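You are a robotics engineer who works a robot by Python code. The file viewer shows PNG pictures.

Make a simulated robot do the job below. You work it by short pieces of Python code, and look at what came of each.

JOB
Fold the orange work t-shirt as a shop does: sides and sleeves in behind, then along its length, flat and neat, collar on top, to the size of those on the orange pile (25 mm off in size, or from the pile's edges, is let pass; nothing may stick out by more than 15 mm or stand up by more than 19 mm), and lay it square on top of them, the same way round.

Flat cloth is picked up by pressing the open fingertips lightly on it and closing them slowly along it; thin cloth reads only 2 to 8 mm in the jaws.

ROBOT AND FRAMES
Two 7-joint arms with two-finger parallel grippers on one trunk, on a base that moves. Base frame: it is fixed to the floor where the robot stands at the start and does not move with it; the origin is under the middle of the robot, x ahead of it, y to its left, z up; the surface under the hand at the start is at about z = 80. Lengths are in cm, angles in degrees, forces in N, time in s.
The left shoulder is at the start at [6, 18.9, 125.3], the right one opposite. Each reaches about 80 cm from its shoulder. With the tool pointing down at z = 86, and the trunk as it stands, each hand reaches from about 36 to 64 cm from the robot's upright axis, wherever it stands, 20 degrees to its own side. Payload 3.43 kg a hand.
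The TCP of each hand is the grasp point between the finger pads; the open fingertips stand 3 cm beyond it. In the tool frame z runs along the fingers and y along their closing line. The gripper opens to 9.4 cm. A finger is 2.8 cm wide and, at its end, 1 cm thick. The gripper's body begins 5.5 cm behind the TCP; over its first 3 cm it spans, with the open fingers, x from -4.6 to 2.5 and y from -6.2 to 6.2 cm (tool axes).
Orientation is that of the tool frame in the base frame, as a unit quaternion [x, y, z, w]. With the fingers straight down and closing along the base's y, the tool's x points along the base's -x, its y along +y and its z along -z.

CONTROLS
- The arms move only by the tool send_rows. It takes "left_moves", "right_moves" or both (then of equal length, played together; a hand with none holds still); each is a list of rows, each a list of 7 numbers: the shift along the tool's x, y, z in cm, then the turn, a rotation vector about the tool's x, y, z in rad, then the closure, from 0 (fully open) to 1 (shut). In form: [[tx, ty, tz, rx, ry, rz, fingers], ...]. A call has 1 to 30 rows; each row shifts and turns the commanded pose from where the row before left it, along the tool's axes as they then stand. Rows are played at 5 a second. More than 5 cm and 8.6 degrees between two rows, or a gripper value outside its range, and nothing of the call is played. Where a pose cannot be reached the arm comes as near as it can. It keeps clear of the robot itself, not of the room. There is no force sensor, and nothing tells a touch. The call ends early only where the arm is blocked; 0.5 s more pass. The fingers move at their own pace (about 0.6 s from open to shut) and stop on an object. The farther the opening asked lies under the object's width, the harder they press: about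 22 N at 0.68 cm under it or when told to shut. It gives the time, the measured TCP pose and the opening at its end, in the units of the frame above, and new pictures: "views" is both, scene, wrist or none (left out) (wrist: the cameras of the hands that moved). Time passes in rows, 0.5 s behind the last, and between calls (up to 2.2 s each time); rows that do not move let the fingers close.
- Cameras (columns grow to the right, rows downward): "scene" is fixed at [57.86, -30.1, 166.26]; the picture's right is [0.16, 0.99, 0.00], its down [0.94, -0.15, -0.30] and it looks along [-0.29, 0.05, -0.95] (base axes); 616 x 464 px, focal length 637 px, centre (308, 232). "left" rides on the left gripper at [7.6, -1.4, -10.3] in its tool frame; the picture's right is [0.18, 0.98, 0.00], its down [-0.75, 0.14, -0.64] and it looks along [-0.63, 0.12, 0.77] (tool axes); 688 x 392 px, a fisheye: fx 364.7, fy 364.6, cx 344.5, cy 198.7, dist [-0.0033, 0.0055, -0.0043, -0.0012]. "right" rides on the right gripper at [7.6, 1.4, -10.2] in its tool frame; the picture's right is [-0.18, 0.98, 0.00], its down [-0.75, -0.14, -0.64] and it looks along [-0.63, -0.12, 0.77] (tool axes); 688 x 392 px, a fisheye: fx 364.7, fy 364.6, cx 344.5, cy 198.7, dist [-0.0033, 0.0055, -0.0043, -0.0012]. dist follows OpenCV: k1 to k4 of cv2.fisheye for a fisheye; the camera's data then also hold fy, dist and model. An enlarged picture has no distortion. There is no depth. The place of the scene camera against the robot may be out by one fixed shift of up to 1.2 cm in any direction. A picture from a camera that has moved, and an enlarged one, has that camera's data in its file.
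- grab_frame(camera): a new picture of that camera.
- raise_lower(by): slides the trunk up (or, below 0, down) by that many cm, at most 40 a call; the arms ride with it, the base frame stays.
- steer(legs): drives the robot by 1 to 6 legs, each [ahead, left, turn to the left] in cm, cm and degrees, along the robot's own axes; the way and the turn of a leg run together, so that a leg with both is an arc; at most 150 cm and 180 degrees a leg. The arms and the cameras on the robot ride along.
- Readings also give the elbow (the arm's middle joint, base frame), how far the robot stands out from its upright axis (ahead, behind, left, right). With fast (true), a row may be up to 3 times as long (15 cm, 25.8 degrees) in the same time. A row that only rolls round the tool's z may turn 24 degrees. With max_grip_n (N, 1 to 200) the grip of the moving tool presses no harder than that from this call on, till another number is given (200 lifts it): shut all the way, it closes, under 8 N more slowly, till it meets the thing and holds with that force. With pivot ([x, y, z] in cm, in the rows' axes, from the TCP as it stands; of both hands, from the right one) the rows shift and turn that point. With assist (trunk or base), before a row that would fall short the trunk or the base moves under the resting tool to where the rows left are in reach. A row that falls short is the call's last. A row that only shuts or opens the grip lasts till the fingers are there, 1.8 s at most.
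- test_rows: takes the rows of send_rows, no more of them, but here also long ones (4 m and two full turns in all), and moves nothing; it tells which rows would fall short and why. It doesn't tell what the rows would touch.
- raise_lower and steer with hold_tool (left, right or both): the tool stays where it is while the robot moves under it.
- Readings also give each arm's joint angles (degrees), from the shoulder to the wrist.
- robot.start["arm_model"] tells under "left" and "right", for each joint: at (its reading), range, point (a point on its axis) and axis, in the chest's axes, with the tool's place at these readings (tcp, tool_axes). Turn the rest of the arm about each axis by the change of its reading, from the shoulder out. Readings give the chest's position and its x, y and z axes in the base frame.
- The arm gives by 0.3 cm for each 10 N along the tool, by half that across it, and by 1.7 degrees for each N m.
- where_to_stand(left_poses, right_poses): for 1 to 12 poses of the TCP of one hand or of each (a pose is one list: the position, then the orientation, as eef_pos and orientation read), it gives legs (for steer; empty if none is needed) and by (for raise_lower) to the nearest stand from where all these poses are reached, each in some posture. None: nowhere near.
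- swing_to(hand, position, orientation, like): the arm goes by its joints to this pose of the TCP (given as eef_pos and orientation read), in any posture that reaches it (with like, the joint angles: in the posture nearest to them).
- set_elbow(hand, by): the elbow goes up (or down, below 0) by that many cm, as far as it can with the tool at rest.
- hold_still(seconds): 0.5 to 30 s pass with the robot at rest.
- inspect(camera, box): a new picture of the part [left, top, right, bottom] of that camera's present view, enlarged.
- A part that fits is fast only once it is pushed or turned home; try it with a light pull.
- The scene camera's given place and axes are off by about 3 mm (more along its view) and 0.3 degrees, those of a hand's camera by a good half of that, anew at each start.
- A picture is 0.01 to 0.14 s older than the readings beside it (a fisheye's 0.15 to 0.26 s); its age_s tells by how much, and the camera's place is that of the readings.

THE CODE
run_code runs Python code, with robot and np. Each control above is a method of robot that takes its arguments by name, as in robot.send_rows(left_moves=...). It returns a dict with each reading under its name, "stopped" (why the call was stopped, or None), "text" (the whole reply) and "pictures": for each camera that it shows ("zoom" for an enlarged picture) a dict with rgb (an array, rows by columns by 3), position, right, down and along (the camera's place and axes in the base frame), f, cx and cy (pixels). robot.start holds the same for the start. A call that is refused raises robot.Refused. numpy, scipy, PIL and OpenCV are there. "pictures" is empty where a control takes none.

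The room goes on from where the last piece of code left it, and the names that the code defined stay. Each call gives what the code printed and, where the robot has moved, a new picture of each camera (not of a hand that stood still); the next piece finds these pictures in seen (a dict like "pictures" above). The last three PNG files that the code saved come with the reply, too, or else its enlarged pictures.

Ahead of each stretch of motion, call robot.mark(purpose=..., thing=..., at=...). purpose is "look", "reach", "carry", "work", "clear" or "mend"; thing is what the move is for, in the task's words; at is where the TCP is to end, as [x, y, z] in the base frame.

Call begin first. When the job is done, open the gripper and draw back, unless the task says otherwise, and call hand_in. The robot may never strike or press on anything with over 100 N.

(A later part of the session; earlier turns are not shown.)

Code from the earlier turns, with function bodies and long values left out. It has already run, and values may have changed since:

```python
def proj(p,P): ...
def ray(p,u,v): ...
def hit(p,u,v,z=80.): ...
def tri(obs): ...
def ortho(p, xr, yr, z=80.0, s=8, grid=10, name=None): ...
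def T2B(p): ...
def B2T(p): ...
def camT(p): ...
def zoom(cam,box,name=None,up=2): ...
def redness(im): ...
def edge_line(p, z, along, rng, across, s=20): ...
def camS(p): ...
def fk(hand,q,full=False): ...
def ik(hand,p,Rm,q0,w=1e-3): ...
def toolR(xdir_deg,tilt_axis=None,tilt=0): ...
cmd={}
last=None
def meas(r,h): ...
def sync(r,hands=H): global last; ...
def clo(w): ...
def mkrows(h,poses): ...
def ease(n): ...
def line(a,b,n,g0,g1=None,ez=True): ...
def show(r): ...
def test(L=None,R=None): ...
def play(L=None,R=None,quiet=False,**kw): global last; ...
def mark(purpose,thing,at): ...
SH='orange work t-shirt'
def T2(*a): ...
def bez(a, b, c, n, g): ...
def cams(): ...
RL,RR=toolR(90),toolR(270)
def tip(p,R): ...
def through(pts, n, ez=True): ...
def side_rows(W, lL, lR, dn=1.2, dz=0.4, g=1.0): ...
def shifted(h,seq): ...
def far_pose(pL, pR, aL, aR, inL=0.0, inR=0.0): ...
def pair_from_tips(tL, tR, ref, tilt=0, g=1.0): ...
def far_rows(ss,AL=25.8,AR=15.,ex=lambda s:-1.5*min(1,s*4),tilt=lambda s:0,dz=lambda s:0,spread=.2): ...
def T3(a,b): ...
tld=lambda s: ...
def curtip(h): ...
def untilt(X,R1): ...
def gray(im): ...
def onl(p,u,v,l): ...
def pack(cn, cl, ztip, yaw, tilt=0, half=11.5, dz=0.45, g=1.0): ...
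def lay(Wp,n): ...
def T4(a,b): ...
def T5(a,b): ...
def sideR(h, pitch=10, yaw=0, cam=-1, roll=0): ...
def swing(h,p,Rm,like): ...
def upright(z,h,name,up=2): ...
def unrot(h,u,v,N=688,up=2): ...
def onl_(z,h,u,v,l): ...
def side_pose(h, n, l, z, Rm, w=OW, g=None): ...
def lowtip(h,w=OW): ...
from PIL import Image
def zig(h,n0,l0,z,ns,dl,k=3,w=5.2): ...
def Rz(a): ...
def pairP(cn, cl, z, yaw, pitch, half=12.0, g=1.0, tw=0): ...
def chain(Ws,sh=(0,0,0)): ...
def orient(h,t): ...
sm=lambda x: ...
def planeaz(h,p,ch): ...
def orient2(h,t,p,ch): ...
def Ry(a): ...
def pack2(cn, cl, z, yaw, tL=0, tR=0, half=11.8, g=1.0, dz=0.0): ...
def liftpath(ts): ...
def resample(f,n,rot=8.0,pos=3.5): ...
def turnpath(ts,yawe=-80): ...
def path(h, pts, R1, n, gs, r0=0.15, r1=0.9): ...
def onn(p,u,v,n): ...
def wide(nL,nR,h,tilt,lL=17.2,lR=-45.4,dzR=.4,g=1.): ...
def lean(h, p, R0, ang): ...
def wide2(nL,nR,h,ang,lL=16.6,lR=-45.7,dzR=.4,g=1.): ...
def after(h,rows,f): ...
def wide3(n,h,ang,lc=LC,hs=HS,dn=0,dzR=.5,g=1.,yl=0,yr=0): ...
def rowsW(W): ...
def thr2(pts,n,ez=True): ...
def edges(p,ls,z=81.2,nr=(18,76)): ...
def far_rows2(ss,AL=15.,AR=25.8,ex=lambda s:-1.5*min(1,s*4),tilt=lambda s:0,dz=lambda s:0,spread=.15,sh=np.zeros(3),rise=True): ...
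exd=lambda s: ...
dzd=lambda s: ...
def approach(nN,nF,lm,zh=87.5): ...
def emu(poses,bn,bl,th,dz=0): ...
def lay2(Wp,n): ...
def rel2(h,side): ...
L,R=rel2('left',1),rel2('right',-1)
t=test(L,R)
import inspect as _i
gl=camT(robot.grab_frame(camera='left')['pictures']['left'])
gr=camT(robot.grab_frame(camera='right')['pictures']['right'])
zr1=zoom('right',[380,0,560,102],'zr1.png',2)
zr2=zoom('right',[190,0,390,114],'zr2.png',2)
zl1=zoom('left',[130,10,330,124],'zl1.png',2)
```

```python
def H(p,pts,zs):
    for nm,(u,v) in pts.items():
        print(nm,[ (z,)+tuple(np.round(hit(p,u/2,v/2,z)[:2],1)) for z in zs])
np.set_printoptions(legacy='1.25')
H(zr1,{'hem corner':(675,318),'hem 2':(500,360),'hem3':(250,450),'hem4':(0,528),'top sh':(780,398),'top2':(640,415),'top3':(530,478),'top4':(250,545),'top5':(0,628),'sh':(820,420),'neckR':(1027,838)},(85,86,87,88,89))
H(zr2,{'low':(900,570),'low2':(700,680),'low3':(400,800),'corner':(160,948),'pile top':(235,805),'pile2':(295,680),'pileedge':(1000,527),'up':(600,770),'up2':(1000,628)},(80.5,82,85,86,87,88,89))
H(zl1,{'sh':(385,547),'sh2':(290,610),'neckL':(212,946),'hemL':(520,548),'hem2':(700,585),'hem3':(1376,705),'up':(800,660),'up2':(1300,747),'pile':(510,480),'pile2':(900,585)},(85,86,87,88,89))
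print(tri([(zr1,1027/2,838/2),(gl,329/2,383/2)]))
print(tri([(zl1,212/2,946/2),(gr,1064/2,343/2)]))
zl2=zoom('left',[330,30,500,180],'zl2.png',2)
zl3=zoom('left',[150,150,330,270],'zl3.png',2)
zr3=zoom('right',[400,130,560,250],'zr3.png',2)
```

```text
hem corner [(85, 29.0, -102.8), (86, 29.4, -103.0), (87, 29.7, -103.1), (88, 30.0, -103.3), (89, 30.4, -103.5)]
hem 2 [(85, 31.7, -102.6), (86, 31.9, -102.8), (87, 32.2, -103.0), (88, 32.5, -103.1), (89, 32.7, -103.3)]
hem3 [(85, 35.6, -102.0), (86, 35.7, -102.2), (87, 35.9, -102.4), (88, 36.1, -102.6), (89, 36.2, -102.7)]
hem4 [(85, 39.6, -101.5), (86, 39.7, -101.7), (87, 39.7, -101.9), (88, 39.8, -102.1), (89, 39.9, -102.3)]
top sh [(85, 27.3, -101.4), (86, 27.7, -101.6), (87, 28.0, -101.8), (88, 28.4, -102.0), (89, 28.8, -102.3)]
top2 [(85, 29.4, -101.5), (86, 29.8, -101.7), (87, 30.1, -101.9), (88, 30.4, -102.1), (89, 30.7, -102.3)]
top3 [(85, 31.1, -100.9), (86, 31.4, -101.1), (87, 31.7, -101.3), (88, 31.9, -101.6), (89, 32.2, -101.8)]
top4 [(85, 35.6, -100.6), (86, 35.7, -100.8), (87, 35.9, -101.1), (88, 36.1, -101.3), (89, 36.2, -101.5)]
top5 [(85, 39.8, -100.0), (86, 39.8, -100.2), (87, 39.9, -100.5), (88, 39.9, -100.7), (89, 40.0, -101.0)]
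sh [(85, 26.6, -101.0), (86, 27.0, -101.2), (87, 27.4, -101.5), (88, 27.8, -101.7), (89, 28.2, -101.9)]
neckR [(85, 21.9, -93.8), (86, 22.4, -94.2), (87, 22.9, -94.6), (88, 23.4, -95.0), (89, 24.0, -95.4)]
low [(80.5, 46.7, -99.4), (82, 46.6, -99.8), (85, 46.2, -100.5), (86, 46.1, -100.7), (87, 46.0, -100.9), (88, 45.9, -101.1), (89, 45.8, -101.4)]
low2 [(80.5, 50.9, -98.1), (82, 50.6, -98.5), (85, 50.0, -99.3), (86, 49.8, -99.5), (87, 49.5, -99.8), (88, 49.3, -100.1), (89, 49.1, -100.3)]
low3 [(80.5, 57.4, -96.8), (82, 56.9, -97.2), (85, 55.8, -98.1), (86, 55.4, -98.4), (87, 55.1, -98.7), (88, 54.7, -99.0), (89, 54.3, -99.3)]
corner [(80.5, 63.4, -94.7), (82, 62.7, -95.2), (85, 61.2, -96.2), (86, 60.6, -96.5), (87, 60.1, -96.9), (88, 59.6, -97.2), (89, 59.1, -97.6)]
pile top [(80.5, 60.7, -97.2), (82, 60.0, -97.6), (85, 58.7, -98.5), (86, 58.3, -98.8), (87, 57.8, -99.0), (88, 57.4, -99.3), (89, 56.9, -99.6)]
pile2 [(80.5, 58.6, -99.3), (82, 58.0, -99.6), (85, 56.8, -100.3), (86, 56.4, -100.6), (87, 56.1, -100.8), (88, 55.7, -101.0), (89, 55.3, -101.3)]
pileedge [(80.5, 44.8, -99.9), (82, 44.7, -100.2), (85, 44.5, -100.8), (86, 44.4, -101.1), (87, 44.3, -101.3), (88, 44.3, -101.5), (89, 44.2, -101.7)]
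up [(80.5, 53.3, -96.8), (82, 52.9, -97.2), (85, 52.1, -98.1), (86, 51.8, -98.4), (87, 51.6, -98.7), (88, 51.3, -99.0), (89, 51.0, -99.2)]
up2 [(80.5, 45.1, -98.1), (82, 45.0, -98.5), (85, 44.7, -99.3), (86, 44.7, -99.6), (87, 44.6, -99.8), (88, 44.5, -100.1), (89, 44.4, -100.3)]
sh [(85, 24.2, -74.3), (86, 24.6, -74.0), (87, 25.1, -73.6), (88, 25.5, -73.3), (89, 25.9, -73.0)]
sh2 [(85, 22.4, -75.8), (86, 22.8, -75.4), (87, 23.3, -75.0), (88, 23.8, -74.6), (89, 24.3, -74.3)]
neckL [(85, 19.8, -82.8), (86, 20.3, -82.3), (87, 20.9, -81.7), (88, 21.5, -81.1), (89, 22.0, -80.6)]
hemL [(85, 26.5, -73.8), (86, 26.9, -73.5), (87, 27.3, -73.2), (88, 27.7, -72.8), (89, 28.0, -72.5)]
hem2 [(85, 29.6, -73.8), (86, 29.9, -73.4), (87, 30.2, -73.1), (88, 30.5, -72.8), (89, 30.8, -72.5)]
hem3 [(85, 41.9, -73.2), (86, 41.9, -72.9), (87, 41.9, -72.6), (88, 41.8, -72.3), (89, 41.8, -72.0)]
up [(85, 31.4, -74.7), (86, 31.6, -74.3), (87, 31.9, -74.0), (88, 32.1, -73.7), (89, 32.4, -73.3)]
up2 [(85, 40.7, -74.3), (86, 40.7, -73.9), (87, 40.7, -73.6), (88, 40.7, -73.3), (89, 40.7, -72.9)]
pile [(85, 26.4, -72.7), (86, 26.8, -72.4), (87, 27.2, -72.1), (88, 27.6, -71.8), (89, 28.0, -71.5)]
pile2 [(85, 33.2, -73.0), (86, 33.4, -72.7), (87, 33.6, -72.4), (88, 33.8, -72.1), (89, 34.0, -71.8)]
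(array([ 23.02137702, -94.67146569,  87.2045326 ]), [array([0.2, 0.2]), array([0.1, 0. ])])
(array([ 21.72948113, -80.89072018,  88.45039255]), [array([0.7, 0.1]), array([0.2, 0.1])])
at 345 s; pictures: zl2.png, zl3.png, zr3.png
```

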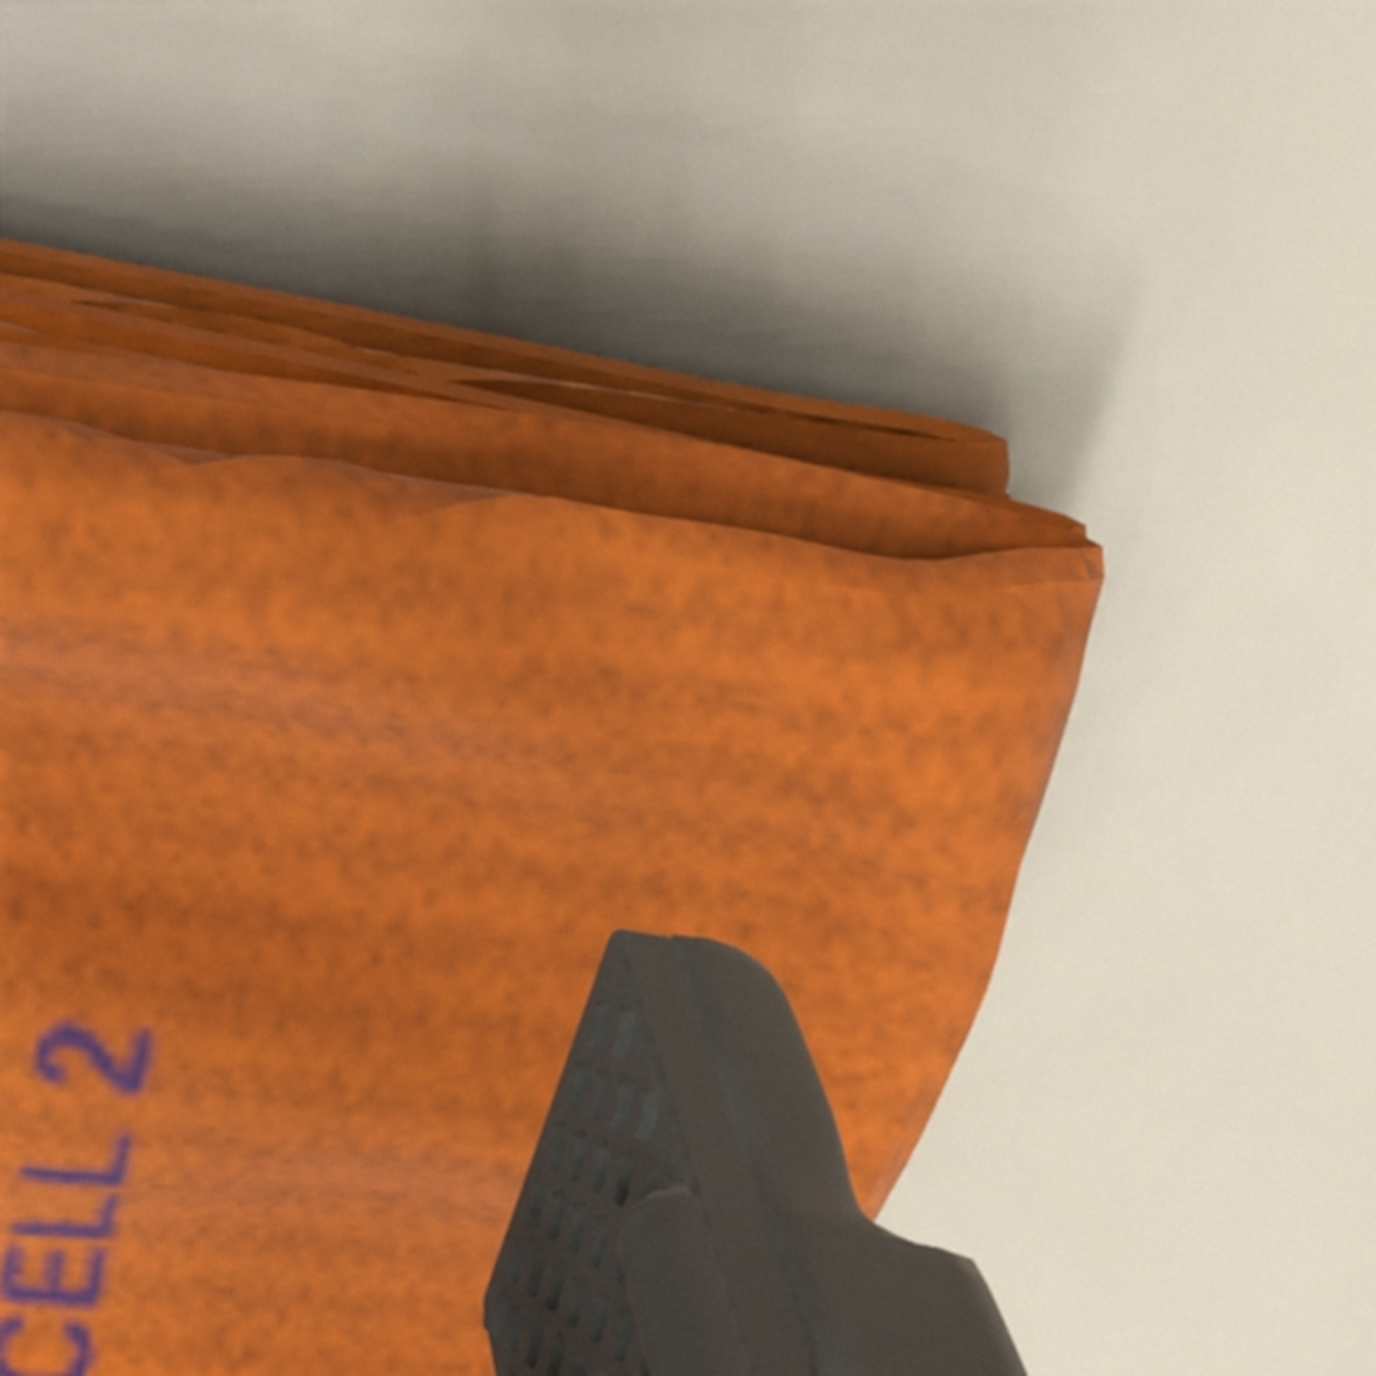

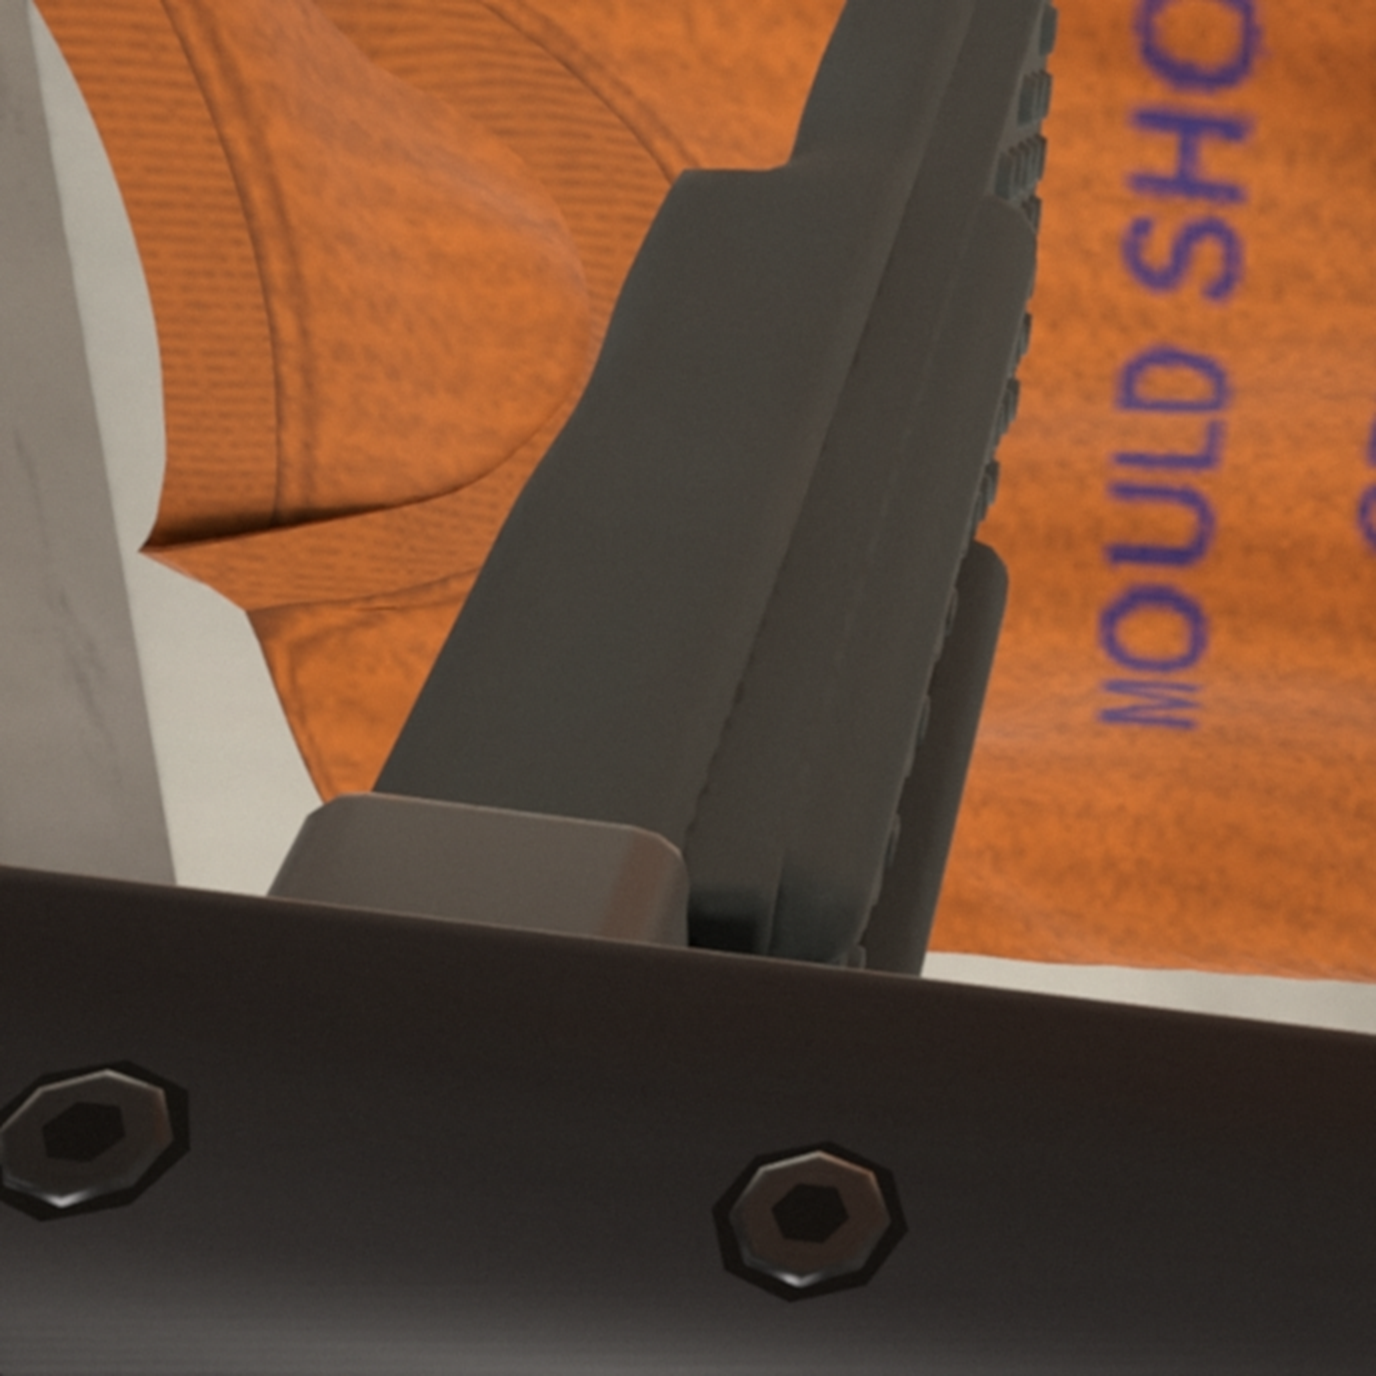

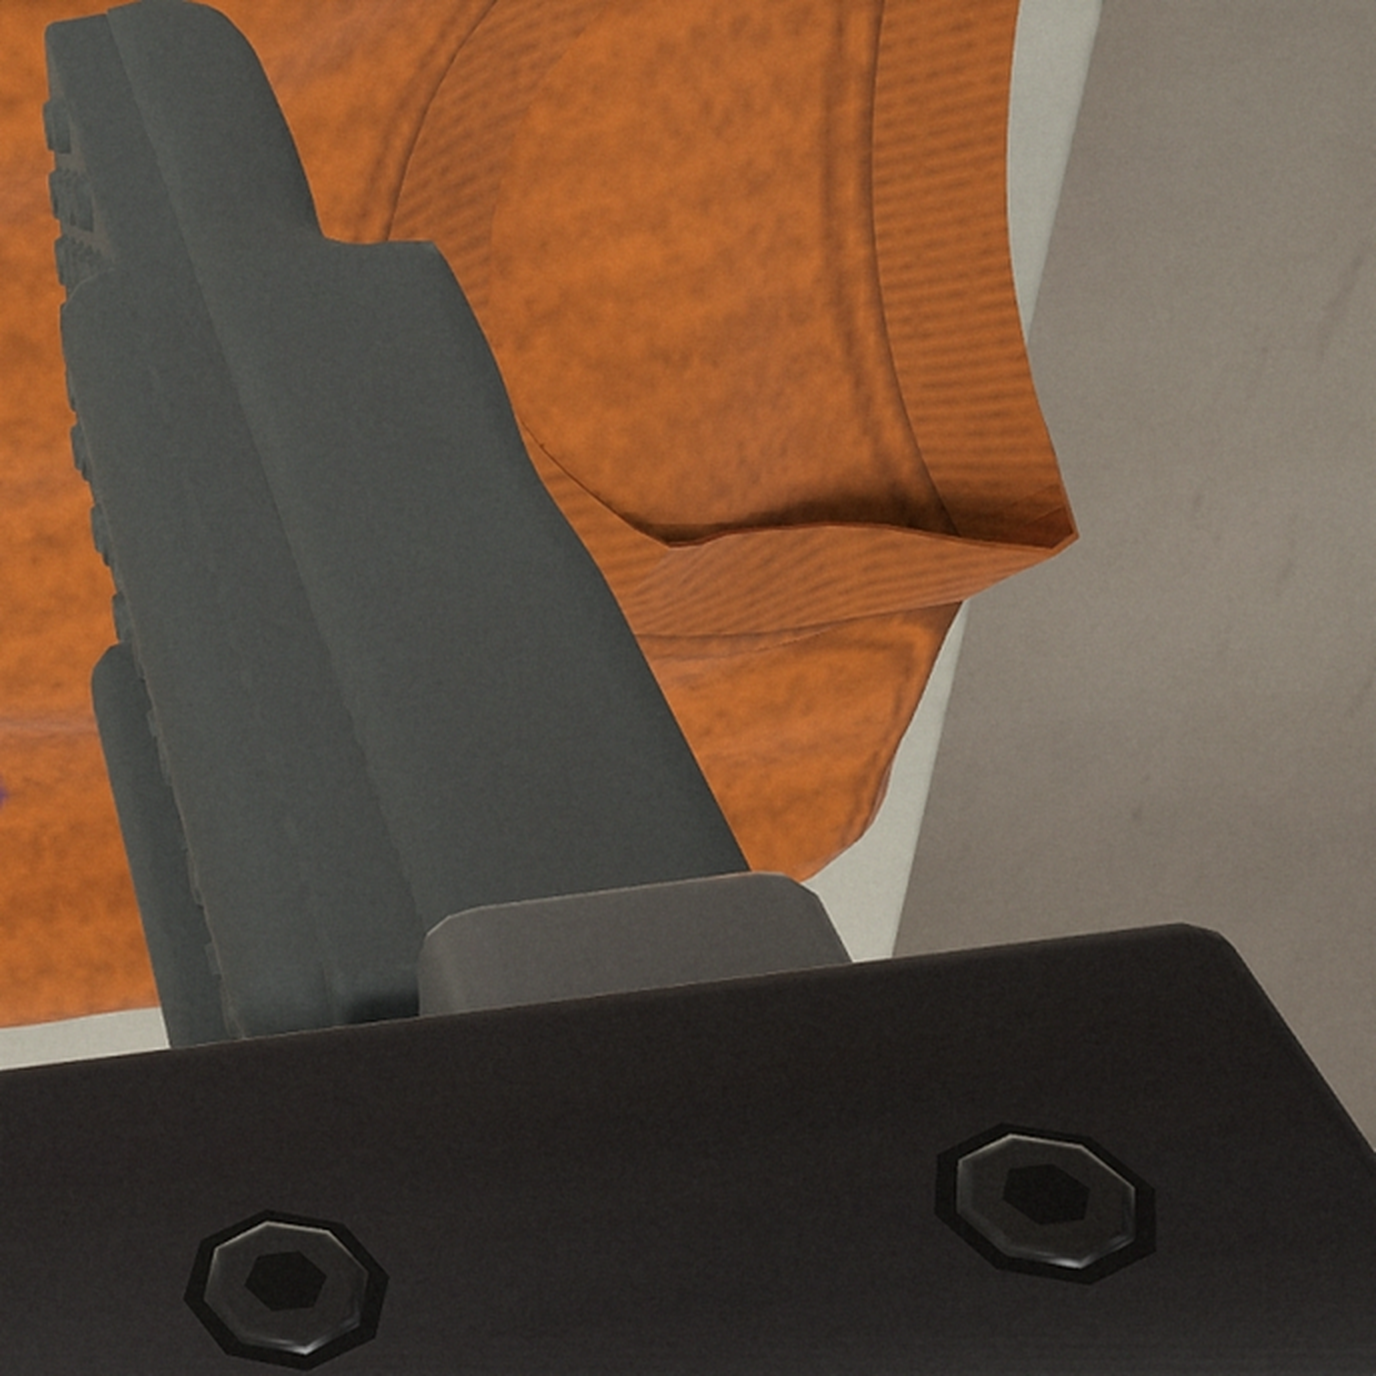

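```python
H(zl2,{'pile far corner':(1003,440),'pile far corner low':(1007,490),'low corner':(1083,525),'up corner':(1100,547),'up corner2':(1103,577),'low mid':(700,440),'low2':(300,385),'up mid':(900,558),'up3':(520,495),'pile e':(600,358),'fold1':(1020,870),'fold2':(985,995),'fold3':(880,1210)},(80.5,82,83.5,85,86,87,88,89))
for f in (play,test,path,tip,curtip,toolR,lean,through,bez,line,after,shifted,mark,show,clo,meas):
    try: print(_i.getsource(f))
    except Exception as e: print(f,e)
print(RL,RR); print(cmd)
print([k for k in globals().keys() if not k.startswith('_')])
```

```text
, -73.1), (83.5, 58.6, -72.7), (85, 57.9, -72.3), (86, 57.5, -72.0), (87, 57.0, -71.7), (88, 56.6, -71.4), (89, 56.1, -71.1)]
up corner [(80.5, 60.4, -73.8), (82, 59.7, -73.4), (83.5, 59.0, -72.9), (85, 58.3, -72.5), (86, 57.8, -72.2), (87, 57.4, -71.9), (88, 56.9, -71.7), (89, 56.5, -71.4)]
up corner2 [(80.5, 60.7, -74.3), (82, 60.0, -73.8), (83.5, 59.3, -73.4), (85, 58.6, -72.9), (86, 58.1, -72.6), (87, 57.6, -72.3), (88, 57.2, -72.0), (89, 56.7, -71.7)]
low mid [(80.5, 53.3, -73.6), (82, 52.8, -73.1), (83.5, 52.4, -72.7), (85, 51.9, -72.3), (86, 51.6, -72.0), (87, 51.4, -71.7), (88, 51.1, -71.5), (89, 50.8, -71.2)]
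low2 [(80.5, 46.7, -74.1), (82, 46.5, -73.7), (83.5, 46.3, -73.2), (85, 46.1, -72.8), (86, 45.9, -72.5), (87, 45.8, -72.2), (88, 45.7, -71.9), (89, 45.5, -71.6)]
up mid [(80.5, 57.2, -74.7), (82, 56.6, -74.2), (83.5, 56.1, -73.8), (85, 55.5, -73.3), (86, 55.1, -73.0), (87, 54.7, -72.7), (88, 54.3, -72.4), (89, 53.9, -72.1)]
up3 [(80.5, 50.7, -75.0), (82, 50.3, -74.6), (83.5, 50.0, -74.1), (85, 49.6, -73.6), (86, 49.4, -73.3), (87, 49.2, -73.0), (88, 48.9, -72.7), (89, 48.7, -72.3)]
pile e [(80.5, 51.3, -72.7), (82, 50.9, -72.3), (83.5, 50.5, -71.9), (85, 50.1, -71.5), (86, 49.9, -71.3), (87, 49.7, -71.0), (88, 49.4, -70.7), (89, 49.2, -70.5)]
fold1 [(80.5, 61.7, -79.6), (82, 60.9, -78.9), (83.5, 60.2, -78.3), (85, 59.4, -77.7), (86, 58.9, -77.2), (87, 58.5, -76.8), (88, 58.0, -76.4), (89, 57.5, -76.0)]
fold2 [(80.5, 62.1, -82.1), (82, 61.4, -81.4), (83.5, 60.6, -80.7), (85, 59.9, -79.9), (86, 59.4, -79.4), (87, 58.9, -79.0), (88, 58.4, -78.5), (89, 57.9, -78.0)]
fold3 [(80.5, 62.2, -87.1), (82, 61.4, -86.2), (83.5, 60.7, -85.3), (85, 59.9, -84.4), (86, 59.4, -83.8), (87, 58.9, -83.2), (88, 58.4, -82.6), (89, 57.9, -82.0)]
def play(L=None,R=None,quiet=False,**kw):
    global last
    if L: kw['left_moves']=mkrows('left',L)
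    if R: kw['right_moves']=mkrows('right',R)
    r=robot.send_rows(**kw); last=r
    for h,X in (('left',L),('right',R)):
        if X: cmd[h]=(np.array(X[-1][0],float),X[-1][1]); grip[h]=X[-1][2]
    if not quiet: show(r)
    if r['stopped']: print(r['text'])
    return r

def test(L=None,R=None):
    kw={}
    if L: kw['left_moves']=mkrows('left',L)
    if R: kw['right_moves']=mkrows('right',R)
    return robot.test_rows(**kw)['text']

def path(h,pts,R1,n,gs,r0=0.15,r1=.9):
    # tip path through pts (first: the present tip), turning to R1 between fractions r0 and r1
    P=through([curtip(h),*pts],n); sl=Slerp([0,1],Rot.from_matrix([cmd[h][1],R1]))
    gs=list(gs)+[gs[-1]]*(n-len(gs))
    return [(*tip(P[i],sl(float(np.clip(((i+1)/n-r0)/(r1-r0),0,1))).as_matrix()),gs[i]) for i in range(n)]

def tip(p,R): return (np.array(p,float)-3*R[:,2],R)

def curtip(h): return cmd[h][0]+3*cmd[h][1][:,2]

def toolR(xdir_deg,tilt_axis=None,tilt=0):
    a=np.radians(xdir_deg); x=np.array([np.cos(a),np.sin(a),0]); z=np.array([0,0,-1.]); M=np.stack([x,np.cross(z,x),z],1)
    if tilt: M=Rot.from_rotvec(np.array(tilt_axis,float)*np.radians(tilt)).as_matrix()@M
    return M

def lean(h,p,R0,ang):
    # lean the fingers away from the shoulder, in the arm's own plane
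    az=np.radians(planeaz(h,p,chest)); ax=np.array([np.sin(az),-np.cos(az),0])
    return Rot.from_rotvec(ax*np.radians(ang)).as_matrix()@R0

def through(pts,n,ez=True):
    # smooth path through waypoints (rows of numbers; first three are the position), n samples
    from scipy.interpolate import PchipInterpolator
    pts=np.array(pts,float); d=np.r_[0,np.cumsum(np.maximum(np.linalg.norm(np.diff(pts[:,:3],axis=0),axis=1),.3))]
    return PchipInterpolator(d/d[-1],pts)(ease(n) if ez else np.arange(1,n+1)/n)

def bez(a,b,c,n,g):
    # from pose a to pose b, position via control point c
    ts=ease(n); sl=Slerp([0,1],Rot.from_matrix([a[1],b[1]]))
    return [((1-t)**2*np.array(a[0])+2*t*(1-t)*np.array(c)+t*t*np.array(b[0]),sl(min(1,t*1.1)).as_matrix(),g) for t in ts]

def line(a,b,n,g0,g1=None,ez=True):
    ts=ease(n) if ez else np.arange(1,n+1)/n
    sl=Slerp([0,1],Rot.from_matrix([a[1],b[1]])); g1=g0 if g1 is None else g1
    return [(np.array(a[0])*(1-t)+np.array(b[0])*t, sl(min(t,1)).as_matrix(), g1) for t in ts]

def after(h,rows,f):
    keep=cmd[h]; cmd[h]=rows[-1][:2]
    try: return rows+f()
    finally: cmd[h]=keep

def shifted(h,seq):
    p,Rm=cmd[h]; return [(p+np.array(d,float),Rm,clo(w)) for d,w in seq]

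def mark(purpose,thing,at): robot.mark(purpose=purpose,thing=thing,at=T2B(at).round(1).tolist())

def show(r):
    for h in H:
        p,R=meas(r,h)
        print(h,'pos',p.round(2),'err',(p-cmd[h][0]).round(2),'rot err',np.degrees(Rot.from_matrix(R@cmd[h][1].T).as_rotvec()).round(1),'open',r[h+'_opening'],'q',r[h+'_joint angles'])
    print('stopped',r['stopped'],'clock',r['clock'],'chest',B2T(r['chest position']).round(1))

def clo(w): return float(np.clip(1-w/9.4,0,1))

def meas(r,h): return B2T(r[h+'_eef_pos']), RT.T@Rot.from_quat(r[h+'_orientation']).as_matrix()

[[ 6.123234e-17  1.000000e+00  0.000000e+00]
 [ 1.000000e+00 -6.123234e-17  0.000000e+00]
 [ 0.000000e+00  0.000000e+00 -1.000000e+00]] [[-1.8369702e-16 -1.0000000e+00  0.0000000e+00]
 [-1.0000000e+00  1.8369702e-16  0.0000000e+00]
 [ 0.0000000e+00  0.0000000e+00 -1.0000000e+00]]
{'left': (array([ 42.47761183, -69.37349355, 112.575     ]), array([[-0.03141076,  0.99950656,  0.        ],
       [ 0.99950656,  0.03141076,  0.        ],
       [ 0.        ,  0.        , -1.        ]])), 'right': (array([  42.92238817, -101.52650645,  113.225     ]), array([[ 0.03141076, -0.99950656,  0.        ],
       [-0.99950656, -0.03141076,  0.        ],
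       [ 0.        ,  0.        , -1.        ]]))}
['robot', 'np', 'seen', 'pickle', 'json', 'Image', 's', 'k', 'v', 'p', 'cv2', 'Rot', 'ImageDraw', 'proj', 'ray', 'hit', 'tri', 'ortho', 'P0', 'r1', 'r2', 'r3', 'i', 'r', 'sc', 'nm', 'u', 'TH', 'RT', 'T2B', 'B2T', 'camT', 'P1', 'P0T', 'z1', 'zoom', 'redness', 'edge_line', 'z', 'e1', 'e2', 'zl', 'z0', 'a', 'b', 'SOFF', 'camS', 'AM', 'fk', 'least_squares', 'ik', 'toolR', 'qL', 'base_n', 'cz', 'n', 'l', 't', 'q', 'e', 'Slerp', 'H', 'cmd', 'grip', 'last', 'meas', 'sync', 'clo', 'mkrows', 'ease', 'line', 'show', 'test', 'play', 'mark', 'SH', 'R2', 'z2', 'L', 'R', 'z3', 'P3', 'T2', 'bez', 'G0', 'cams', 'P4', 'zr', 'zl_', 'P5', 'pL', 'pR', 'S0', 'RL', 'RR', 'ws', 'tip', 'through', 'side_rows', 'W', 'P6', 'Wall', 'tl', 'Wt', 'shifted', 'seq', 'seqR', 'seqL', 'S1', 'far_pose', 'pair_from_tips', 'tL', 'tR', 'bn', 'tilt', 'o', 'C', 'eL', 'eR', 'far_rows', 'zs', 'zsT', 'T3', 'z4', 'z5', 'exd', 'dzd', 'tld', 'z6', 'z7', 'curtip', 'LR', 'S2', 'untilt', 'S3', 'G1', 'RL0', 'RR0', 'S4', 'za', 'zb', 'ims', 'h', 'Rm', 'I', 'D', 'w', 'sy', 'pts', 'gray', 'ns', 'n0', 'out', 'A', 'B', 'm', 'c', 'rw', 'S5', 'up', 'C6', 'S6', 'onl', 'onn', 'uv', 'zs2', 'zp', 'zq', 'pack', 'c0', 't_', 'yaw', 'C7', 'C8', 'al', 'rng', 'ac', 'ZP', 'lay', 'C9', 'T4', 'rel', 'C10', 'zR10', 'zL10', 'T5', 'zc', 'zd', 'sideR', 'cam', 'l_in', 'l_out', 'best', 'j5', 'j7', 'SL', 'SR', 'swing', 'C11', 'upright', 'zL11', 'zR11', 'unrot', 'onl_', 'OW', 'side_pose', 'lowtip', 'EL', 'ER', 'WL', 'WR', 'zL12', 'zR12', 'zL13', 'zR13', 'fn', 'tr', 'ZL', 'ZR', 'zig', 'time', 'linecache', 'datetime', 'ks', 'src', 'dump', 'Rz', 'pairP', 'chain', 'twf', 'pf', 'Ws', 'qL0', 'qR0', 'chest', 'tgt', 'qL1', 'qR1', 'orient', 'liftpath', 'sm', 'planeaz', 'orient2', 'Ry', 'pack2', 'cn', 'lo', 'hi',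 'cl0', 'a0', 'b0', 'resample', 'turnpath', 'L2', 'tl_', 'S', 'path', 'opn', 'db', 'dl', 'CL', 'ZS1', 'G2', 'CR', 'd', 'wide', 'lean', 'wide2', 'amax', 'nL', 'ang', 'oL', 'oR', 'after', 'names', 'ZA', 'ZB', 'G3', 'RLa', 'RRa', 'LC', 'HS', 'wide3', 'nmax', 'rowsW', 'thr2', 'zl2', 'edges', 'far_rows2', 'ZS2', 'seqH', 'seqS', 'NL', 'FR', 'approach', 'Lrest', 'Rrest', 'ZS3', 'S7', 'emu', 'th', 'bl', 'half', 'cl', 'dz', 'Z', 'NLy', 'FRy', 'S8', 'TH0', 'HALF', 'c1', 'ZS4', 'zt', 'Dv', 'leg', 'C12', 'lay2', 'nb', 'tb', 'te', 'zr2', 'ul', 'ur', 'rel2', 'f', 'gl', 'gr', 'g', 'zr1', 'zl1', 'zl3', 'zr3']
at 345 s; pictures: none, as the robot has not moved
```

```python
Hh=H; H=('left','right')
Rp=Rz(2.)@RR if np.shape(Rz(2.))==(3,3) else None
print(np.round(Rp,3))
rowsA=path('right',[(38.5,-105.2,99),(35.0,-106.2,90),(34.6,-106.0,84.4)],Rp,11,[clo(6.0)])
print([np.round(r[0],1) for r in rowsA])
print(test(R=rowsA))
print(last['right_joint angles'], last.get('right_elbow'))
```

```text
[[ 0.035 -0.999  0.   ]
 [-0.999 -0.035  0.   ]
 [ 0.     0.    -1.   ]]
[array([  42.4, -102.1,  111.8]), array([  41.6, -102.9,  109.9]), array([  40.7, -103.8,  107.6]), array([  39.7, -104.6,  105. ]), array([  38.6, -105.2,  102.2]), array([  37.3, -105.6,   99.3]), array([  36. , -106. ,   96.5]), array([  35.1, -106.2,   93.7]), array([  34.8, -106.2,   91.2]), array([  34.6, -106.1,   89. ]), array([  34.6, -106. ,   87.4])]
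every row is in reach
[-5.9, 33.1, 25.3, 109.1, 1.1, 12.2, -86.9] [-8.49, -107.61, 159.5]
at 345 s; pictures: scene
```

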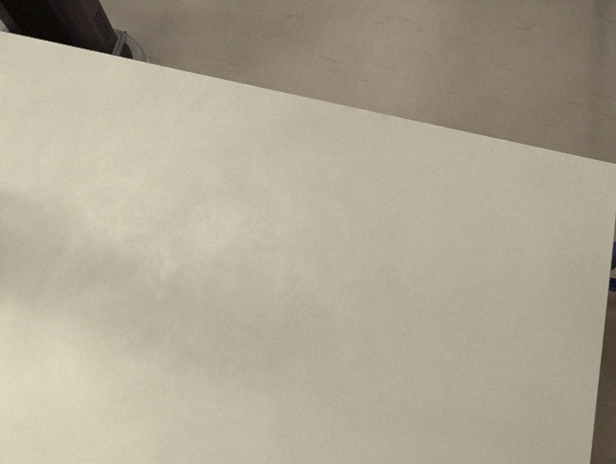

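```python
mark('reach','right edge of the folded t-shirt',(34.6,-106.0,87.4))
r=play(R=rowsA)
zr4=zoom('right',[150,0,560,330],'zr4.png',2)
print(np.round(zr4['position'],1))
```

```text
left pos [ 42.41 -69.37 112.55] err [-0.06  0.01 -0.03] rot err [0. 0. 0.] open 5.25 q [-3.7, 33.9, 26.4, 109.1, 0.1, 10.5, -84.9]
right pos [  34.63 -105.94   87.33] err [ 0.03  0.06 -0.07] rot err [ 0.4 -0.1 -0. ] open 6.0 q [2.2, 81.1, 29.0, 86.9, -1.0, -17.2, -93.0]
stopped None clock 348.1 chest [  3.8 -86.4 141. ]
[  33.4 -113.7   97.4]
at 348 s; pictures: scene, right, zr4.png
```

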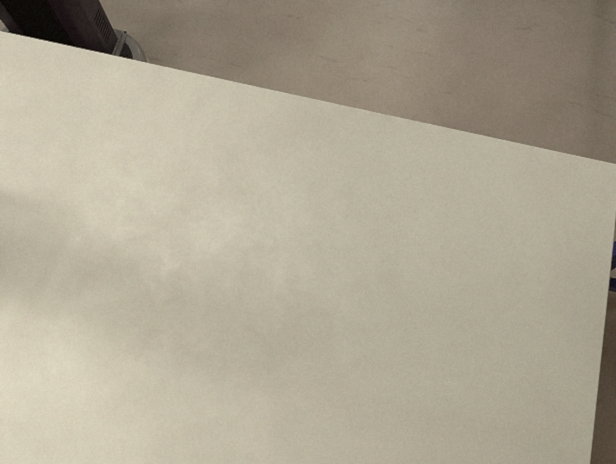

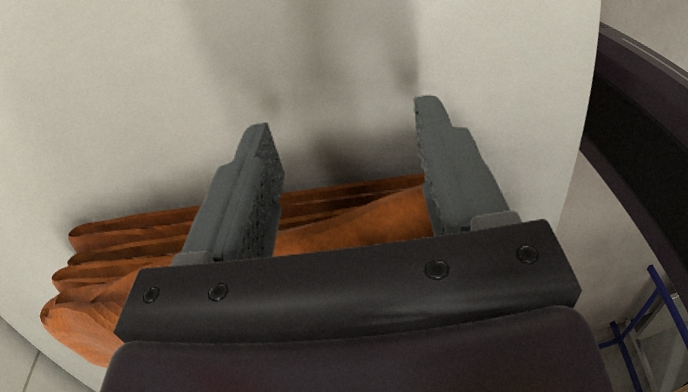

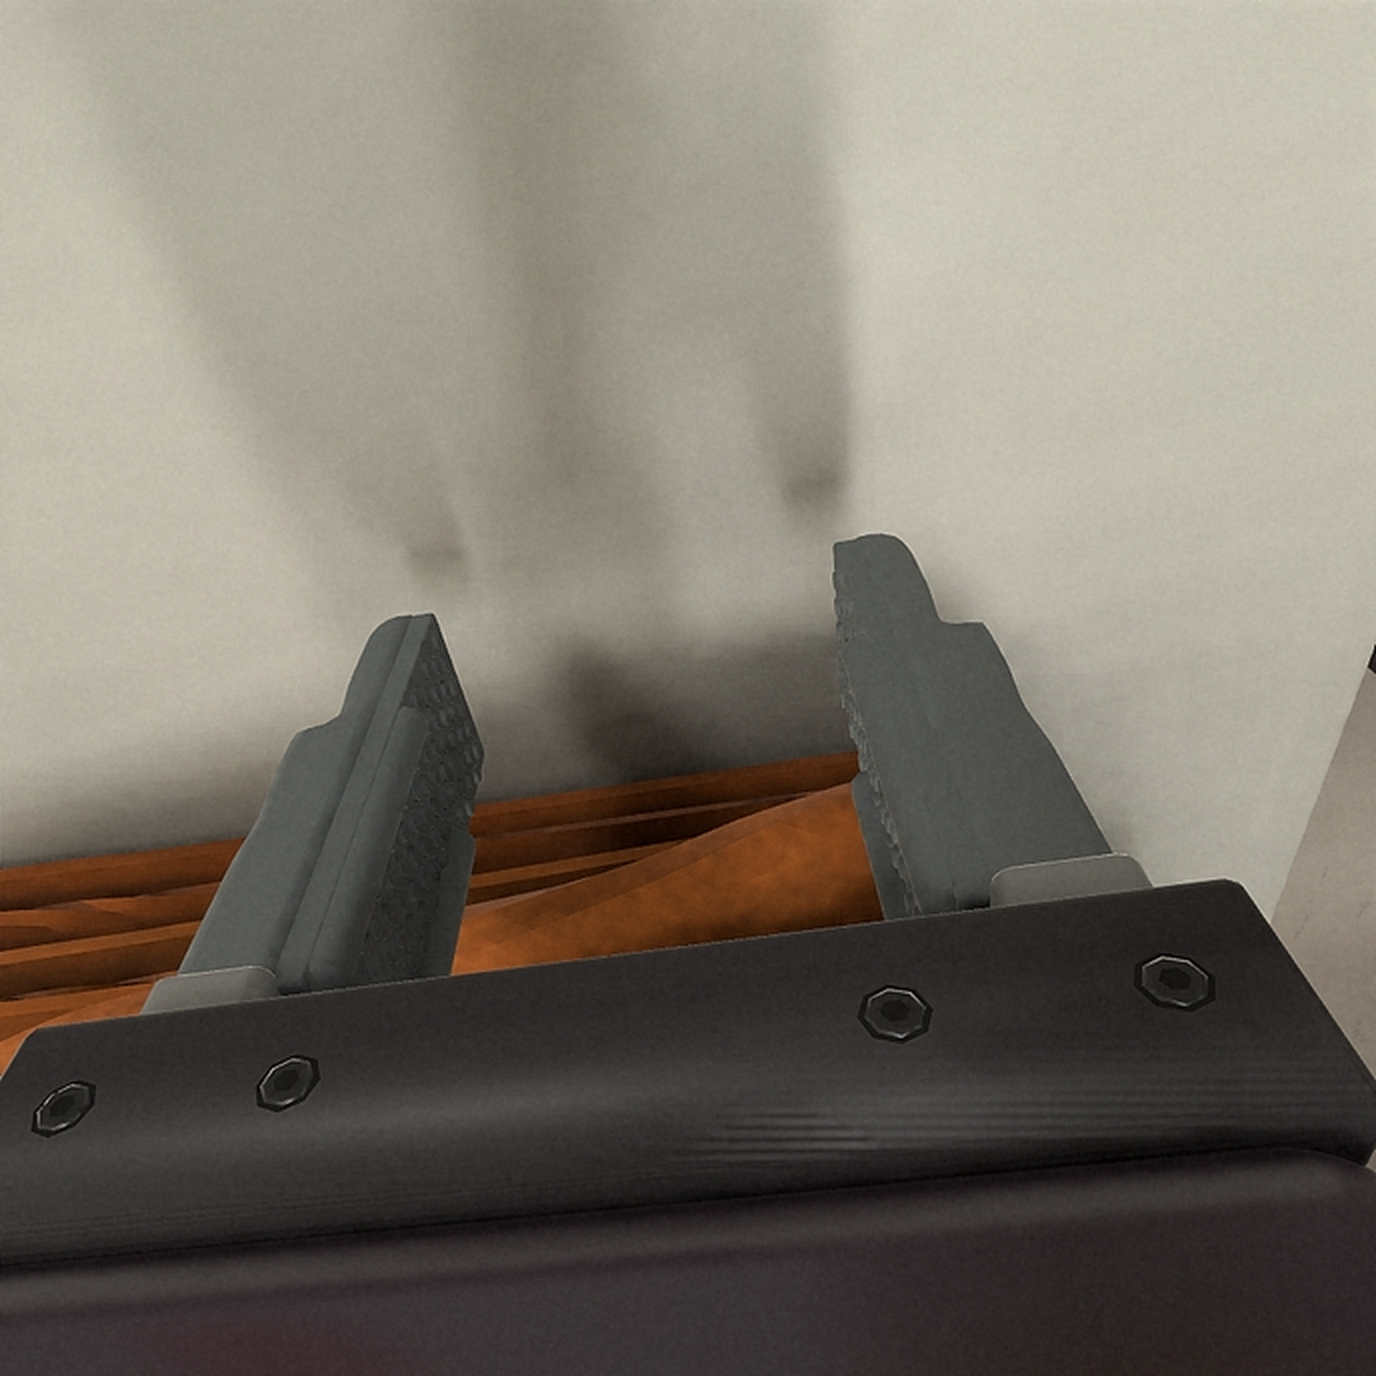

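```python
def sil(p,pts,z): return np.array([hit(p,u/2,v/2,z) for u,v in pts])
s1=[(675,318),(600,332),(500,360),(380,405),(250,450),(120,488),(0,528)]
s4=[(850,783),(750,815),(650,852),(560,885),(470,910)]
for z in (83,84,84.5,85,85.5,86,87):
    a=sil(zr1,s1,z); b=sil(zr4,s4,z)
    print(z,[(round(x[0],1),round(x[1],1),round(float(np.interp(x[0],a[:,0],a[:,1])),1)) for x in b])
print('pile edges')
for nm,pt in {'bottom':(600,790),'2':(600,820),'3':(600,842),'4':(500,880),'b far':(0,870),'2far':(0,912),'3far':(0,958),'4far':(0,1003)}.items():
    print(nm,[(z,)+tuple(np.round(hit(zr4,pt[0]/2,pt[1]/2,z)[:2],1)) for z in (80,81,82,83,84,85)])
```

```text
83 [(31.2, -101.8, -102.3), (33.2, -101.3, -101.9), (35.3, -100.7, -101.6), (37.3, -100.0, -101.4), (39.3, -99.6, -101.1)]
84 [(31.4, -102.7, -102.5), (33.2, -102.2, -102.1), (35.1, -101.6, -101.8), (37.0, -101.0, -101.6), (38.9, -100.6, -101.4)]
84.5 [(31.5, -103.1, -102.6), (33.2, -102.6, -102.3), (35.1, -102.0, -102.0), (36.9, -101.4, -101.8), (38.7, -101.0, -101.5)]
85 [(31.5, -103.5, -102.6), (33.2, -103.0, -102.4), (35.0, -102.5, -102.1), (36.7, -101.9, -101.9), (38.5, -101.5, -101.6)]
85.5 [(31.6, -103.9, -102.7), (33.2, -103.5, -102.5), (35.0, -102.9, -102.2), (36.6, -102.4, -102.0), (38.3, -102.0, -101.8)]
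86 [(31.7, -104.3, -102.8), (33.2, -103.9, -102.6), (34.9, -103.4, -102.3), (36.5, -102.9, -102.1), (38.1, -102.5, -101.9)]
87 [(31.8, -105.1, -103.0), (33.3, -104.7, -102.8), (34.8, -104.3, -102.5), (36.2, -103.8, -102.3), (37.7, -103.5, -102.2)]
pile edges
bottom [(80, 36.5, -100.1), (81, 36.3, -100.8), (82, 36.2, -101.6), (83, 36.0, -102.4), (84, 35.8, -103.2), (85, 35.6, -104.0)]
2 [(80, 36.7, -99.2), (81, 36.5, -100.0), (82, 36.3, -100.8), (83, 36.1, -101.7), (84, 35.9, -102.5), (85, 35.7, -103.3)]
3 [(80, 36.8, -98.5), (81, 36.6, -99.3), (82, 36.4, -100.2), (83, 36.2, -101.1), (84, 36.0, -102.0), (85, 35.8, -102.8)]
4 [(80, 39.5, -97.6), (81, 39.2, -98.5), (82, 38.8, -99.4), (83, 38.5, -100.4), (84, 38.1, -101.3), (85, 37.8, -102.2)]
b far [(80, 51.8, -99.8), (81, 50.7, -100.6), (82, 49.7, -101.4), (83, 48.6, -102.2), (84, 47.6, -103.0), (85, 46.5, -103.8)]
2far [(80, 52.6, -98.4), (81, 51.5, -99.3), (82, 50.4, -100.2), (83, 49.3, -101.1), (84, 48.2, -101.9), (85, 47.1, -102.8)]
3far [(80, 53.7, -96.8), (81, 52.5, -97.8), (82, 51.4, -98.7), (83, 50.2, -99.7), (84, 49.0, -100.7), (85, 47.9, -101.6)]
4far [(80, 54.8, -95.0), (81, 53.6, -96.1), (82, 52.3, -97.2), (83, 51.1, -98.2), (84, 49.9, -99.3), (85, 48.7, -100.4)]
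at 348 s; pictures: none, as the robot has not moved
```

```python
zl5=zoom('left',[130,20,500,280],None)
corner=[(-103.4,83.0),(-102.5,83.0),(-101.3,83.8),(-100.3,84.7),(-99.6,85.2)]
pts=[(34.6,l-1.4,z) for l,z in corner]
rowsB=path('right',pts,Rp,13,[clo(6.0)])
print([np.round(r_[0],1) for r_ in rowsB])
mark('work','right edge of the folded t-shirt',(34.6,-101.0,88.2))
r=play(R=rowsB)
zl6=zoom('left',[130,20,500,280],'zl6.png',2)
Image.fromarray(zl5['rgb']).resize((1376,1376),Image.LANCZOS).save('zl5.png')
zr6=zoom('right',[150,0,560,330],'zr6.png',2)
```

```text
[array([  34.6, -105.9,   87. ]), array([  34.6, -105.6,   86.6]), array([  34.6, -105.3,   86.2]), array([  34.6, -104.9,   86. ]), array([  34.6, -104.4,   86. ]), array([  34.6, -103.8,   86. ]), array([  34.6, -103.2,   86.3]), array([  34.6, -102.8,   86.8]), array([  34.6, -102.3,   87.1]), array([  34.6, -101.9,   87.5]), array([  34.6, -101.6,   87.8]), array([  34.6, -101.2,   88. ]), array([  34.6, -101. ,   88.2])]
left pos [ 42.41 -69.37 112.55] err [-0.06  0.01 -0.03] rot err [0. 0. 0.] open 5.25 q [-3.7, 33.9, 26.4, 109.1, 0.1, 10.5, -84.9]
right pos [  34.64 -100.97   88.2 ] err [0.04 0.03 0.  ] rot err [ 0.2 -0.1 -0.1] open 6.0 q [-9.2, 79.2, 29.4, 88.0, -0.5, -16.9, -81.9]
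stopped None clock 351.0 chest [  3.8 -86.3 141. ]
at 351 s; pictures: scene, right, zl6.png, zl5.png, zr6.png
```

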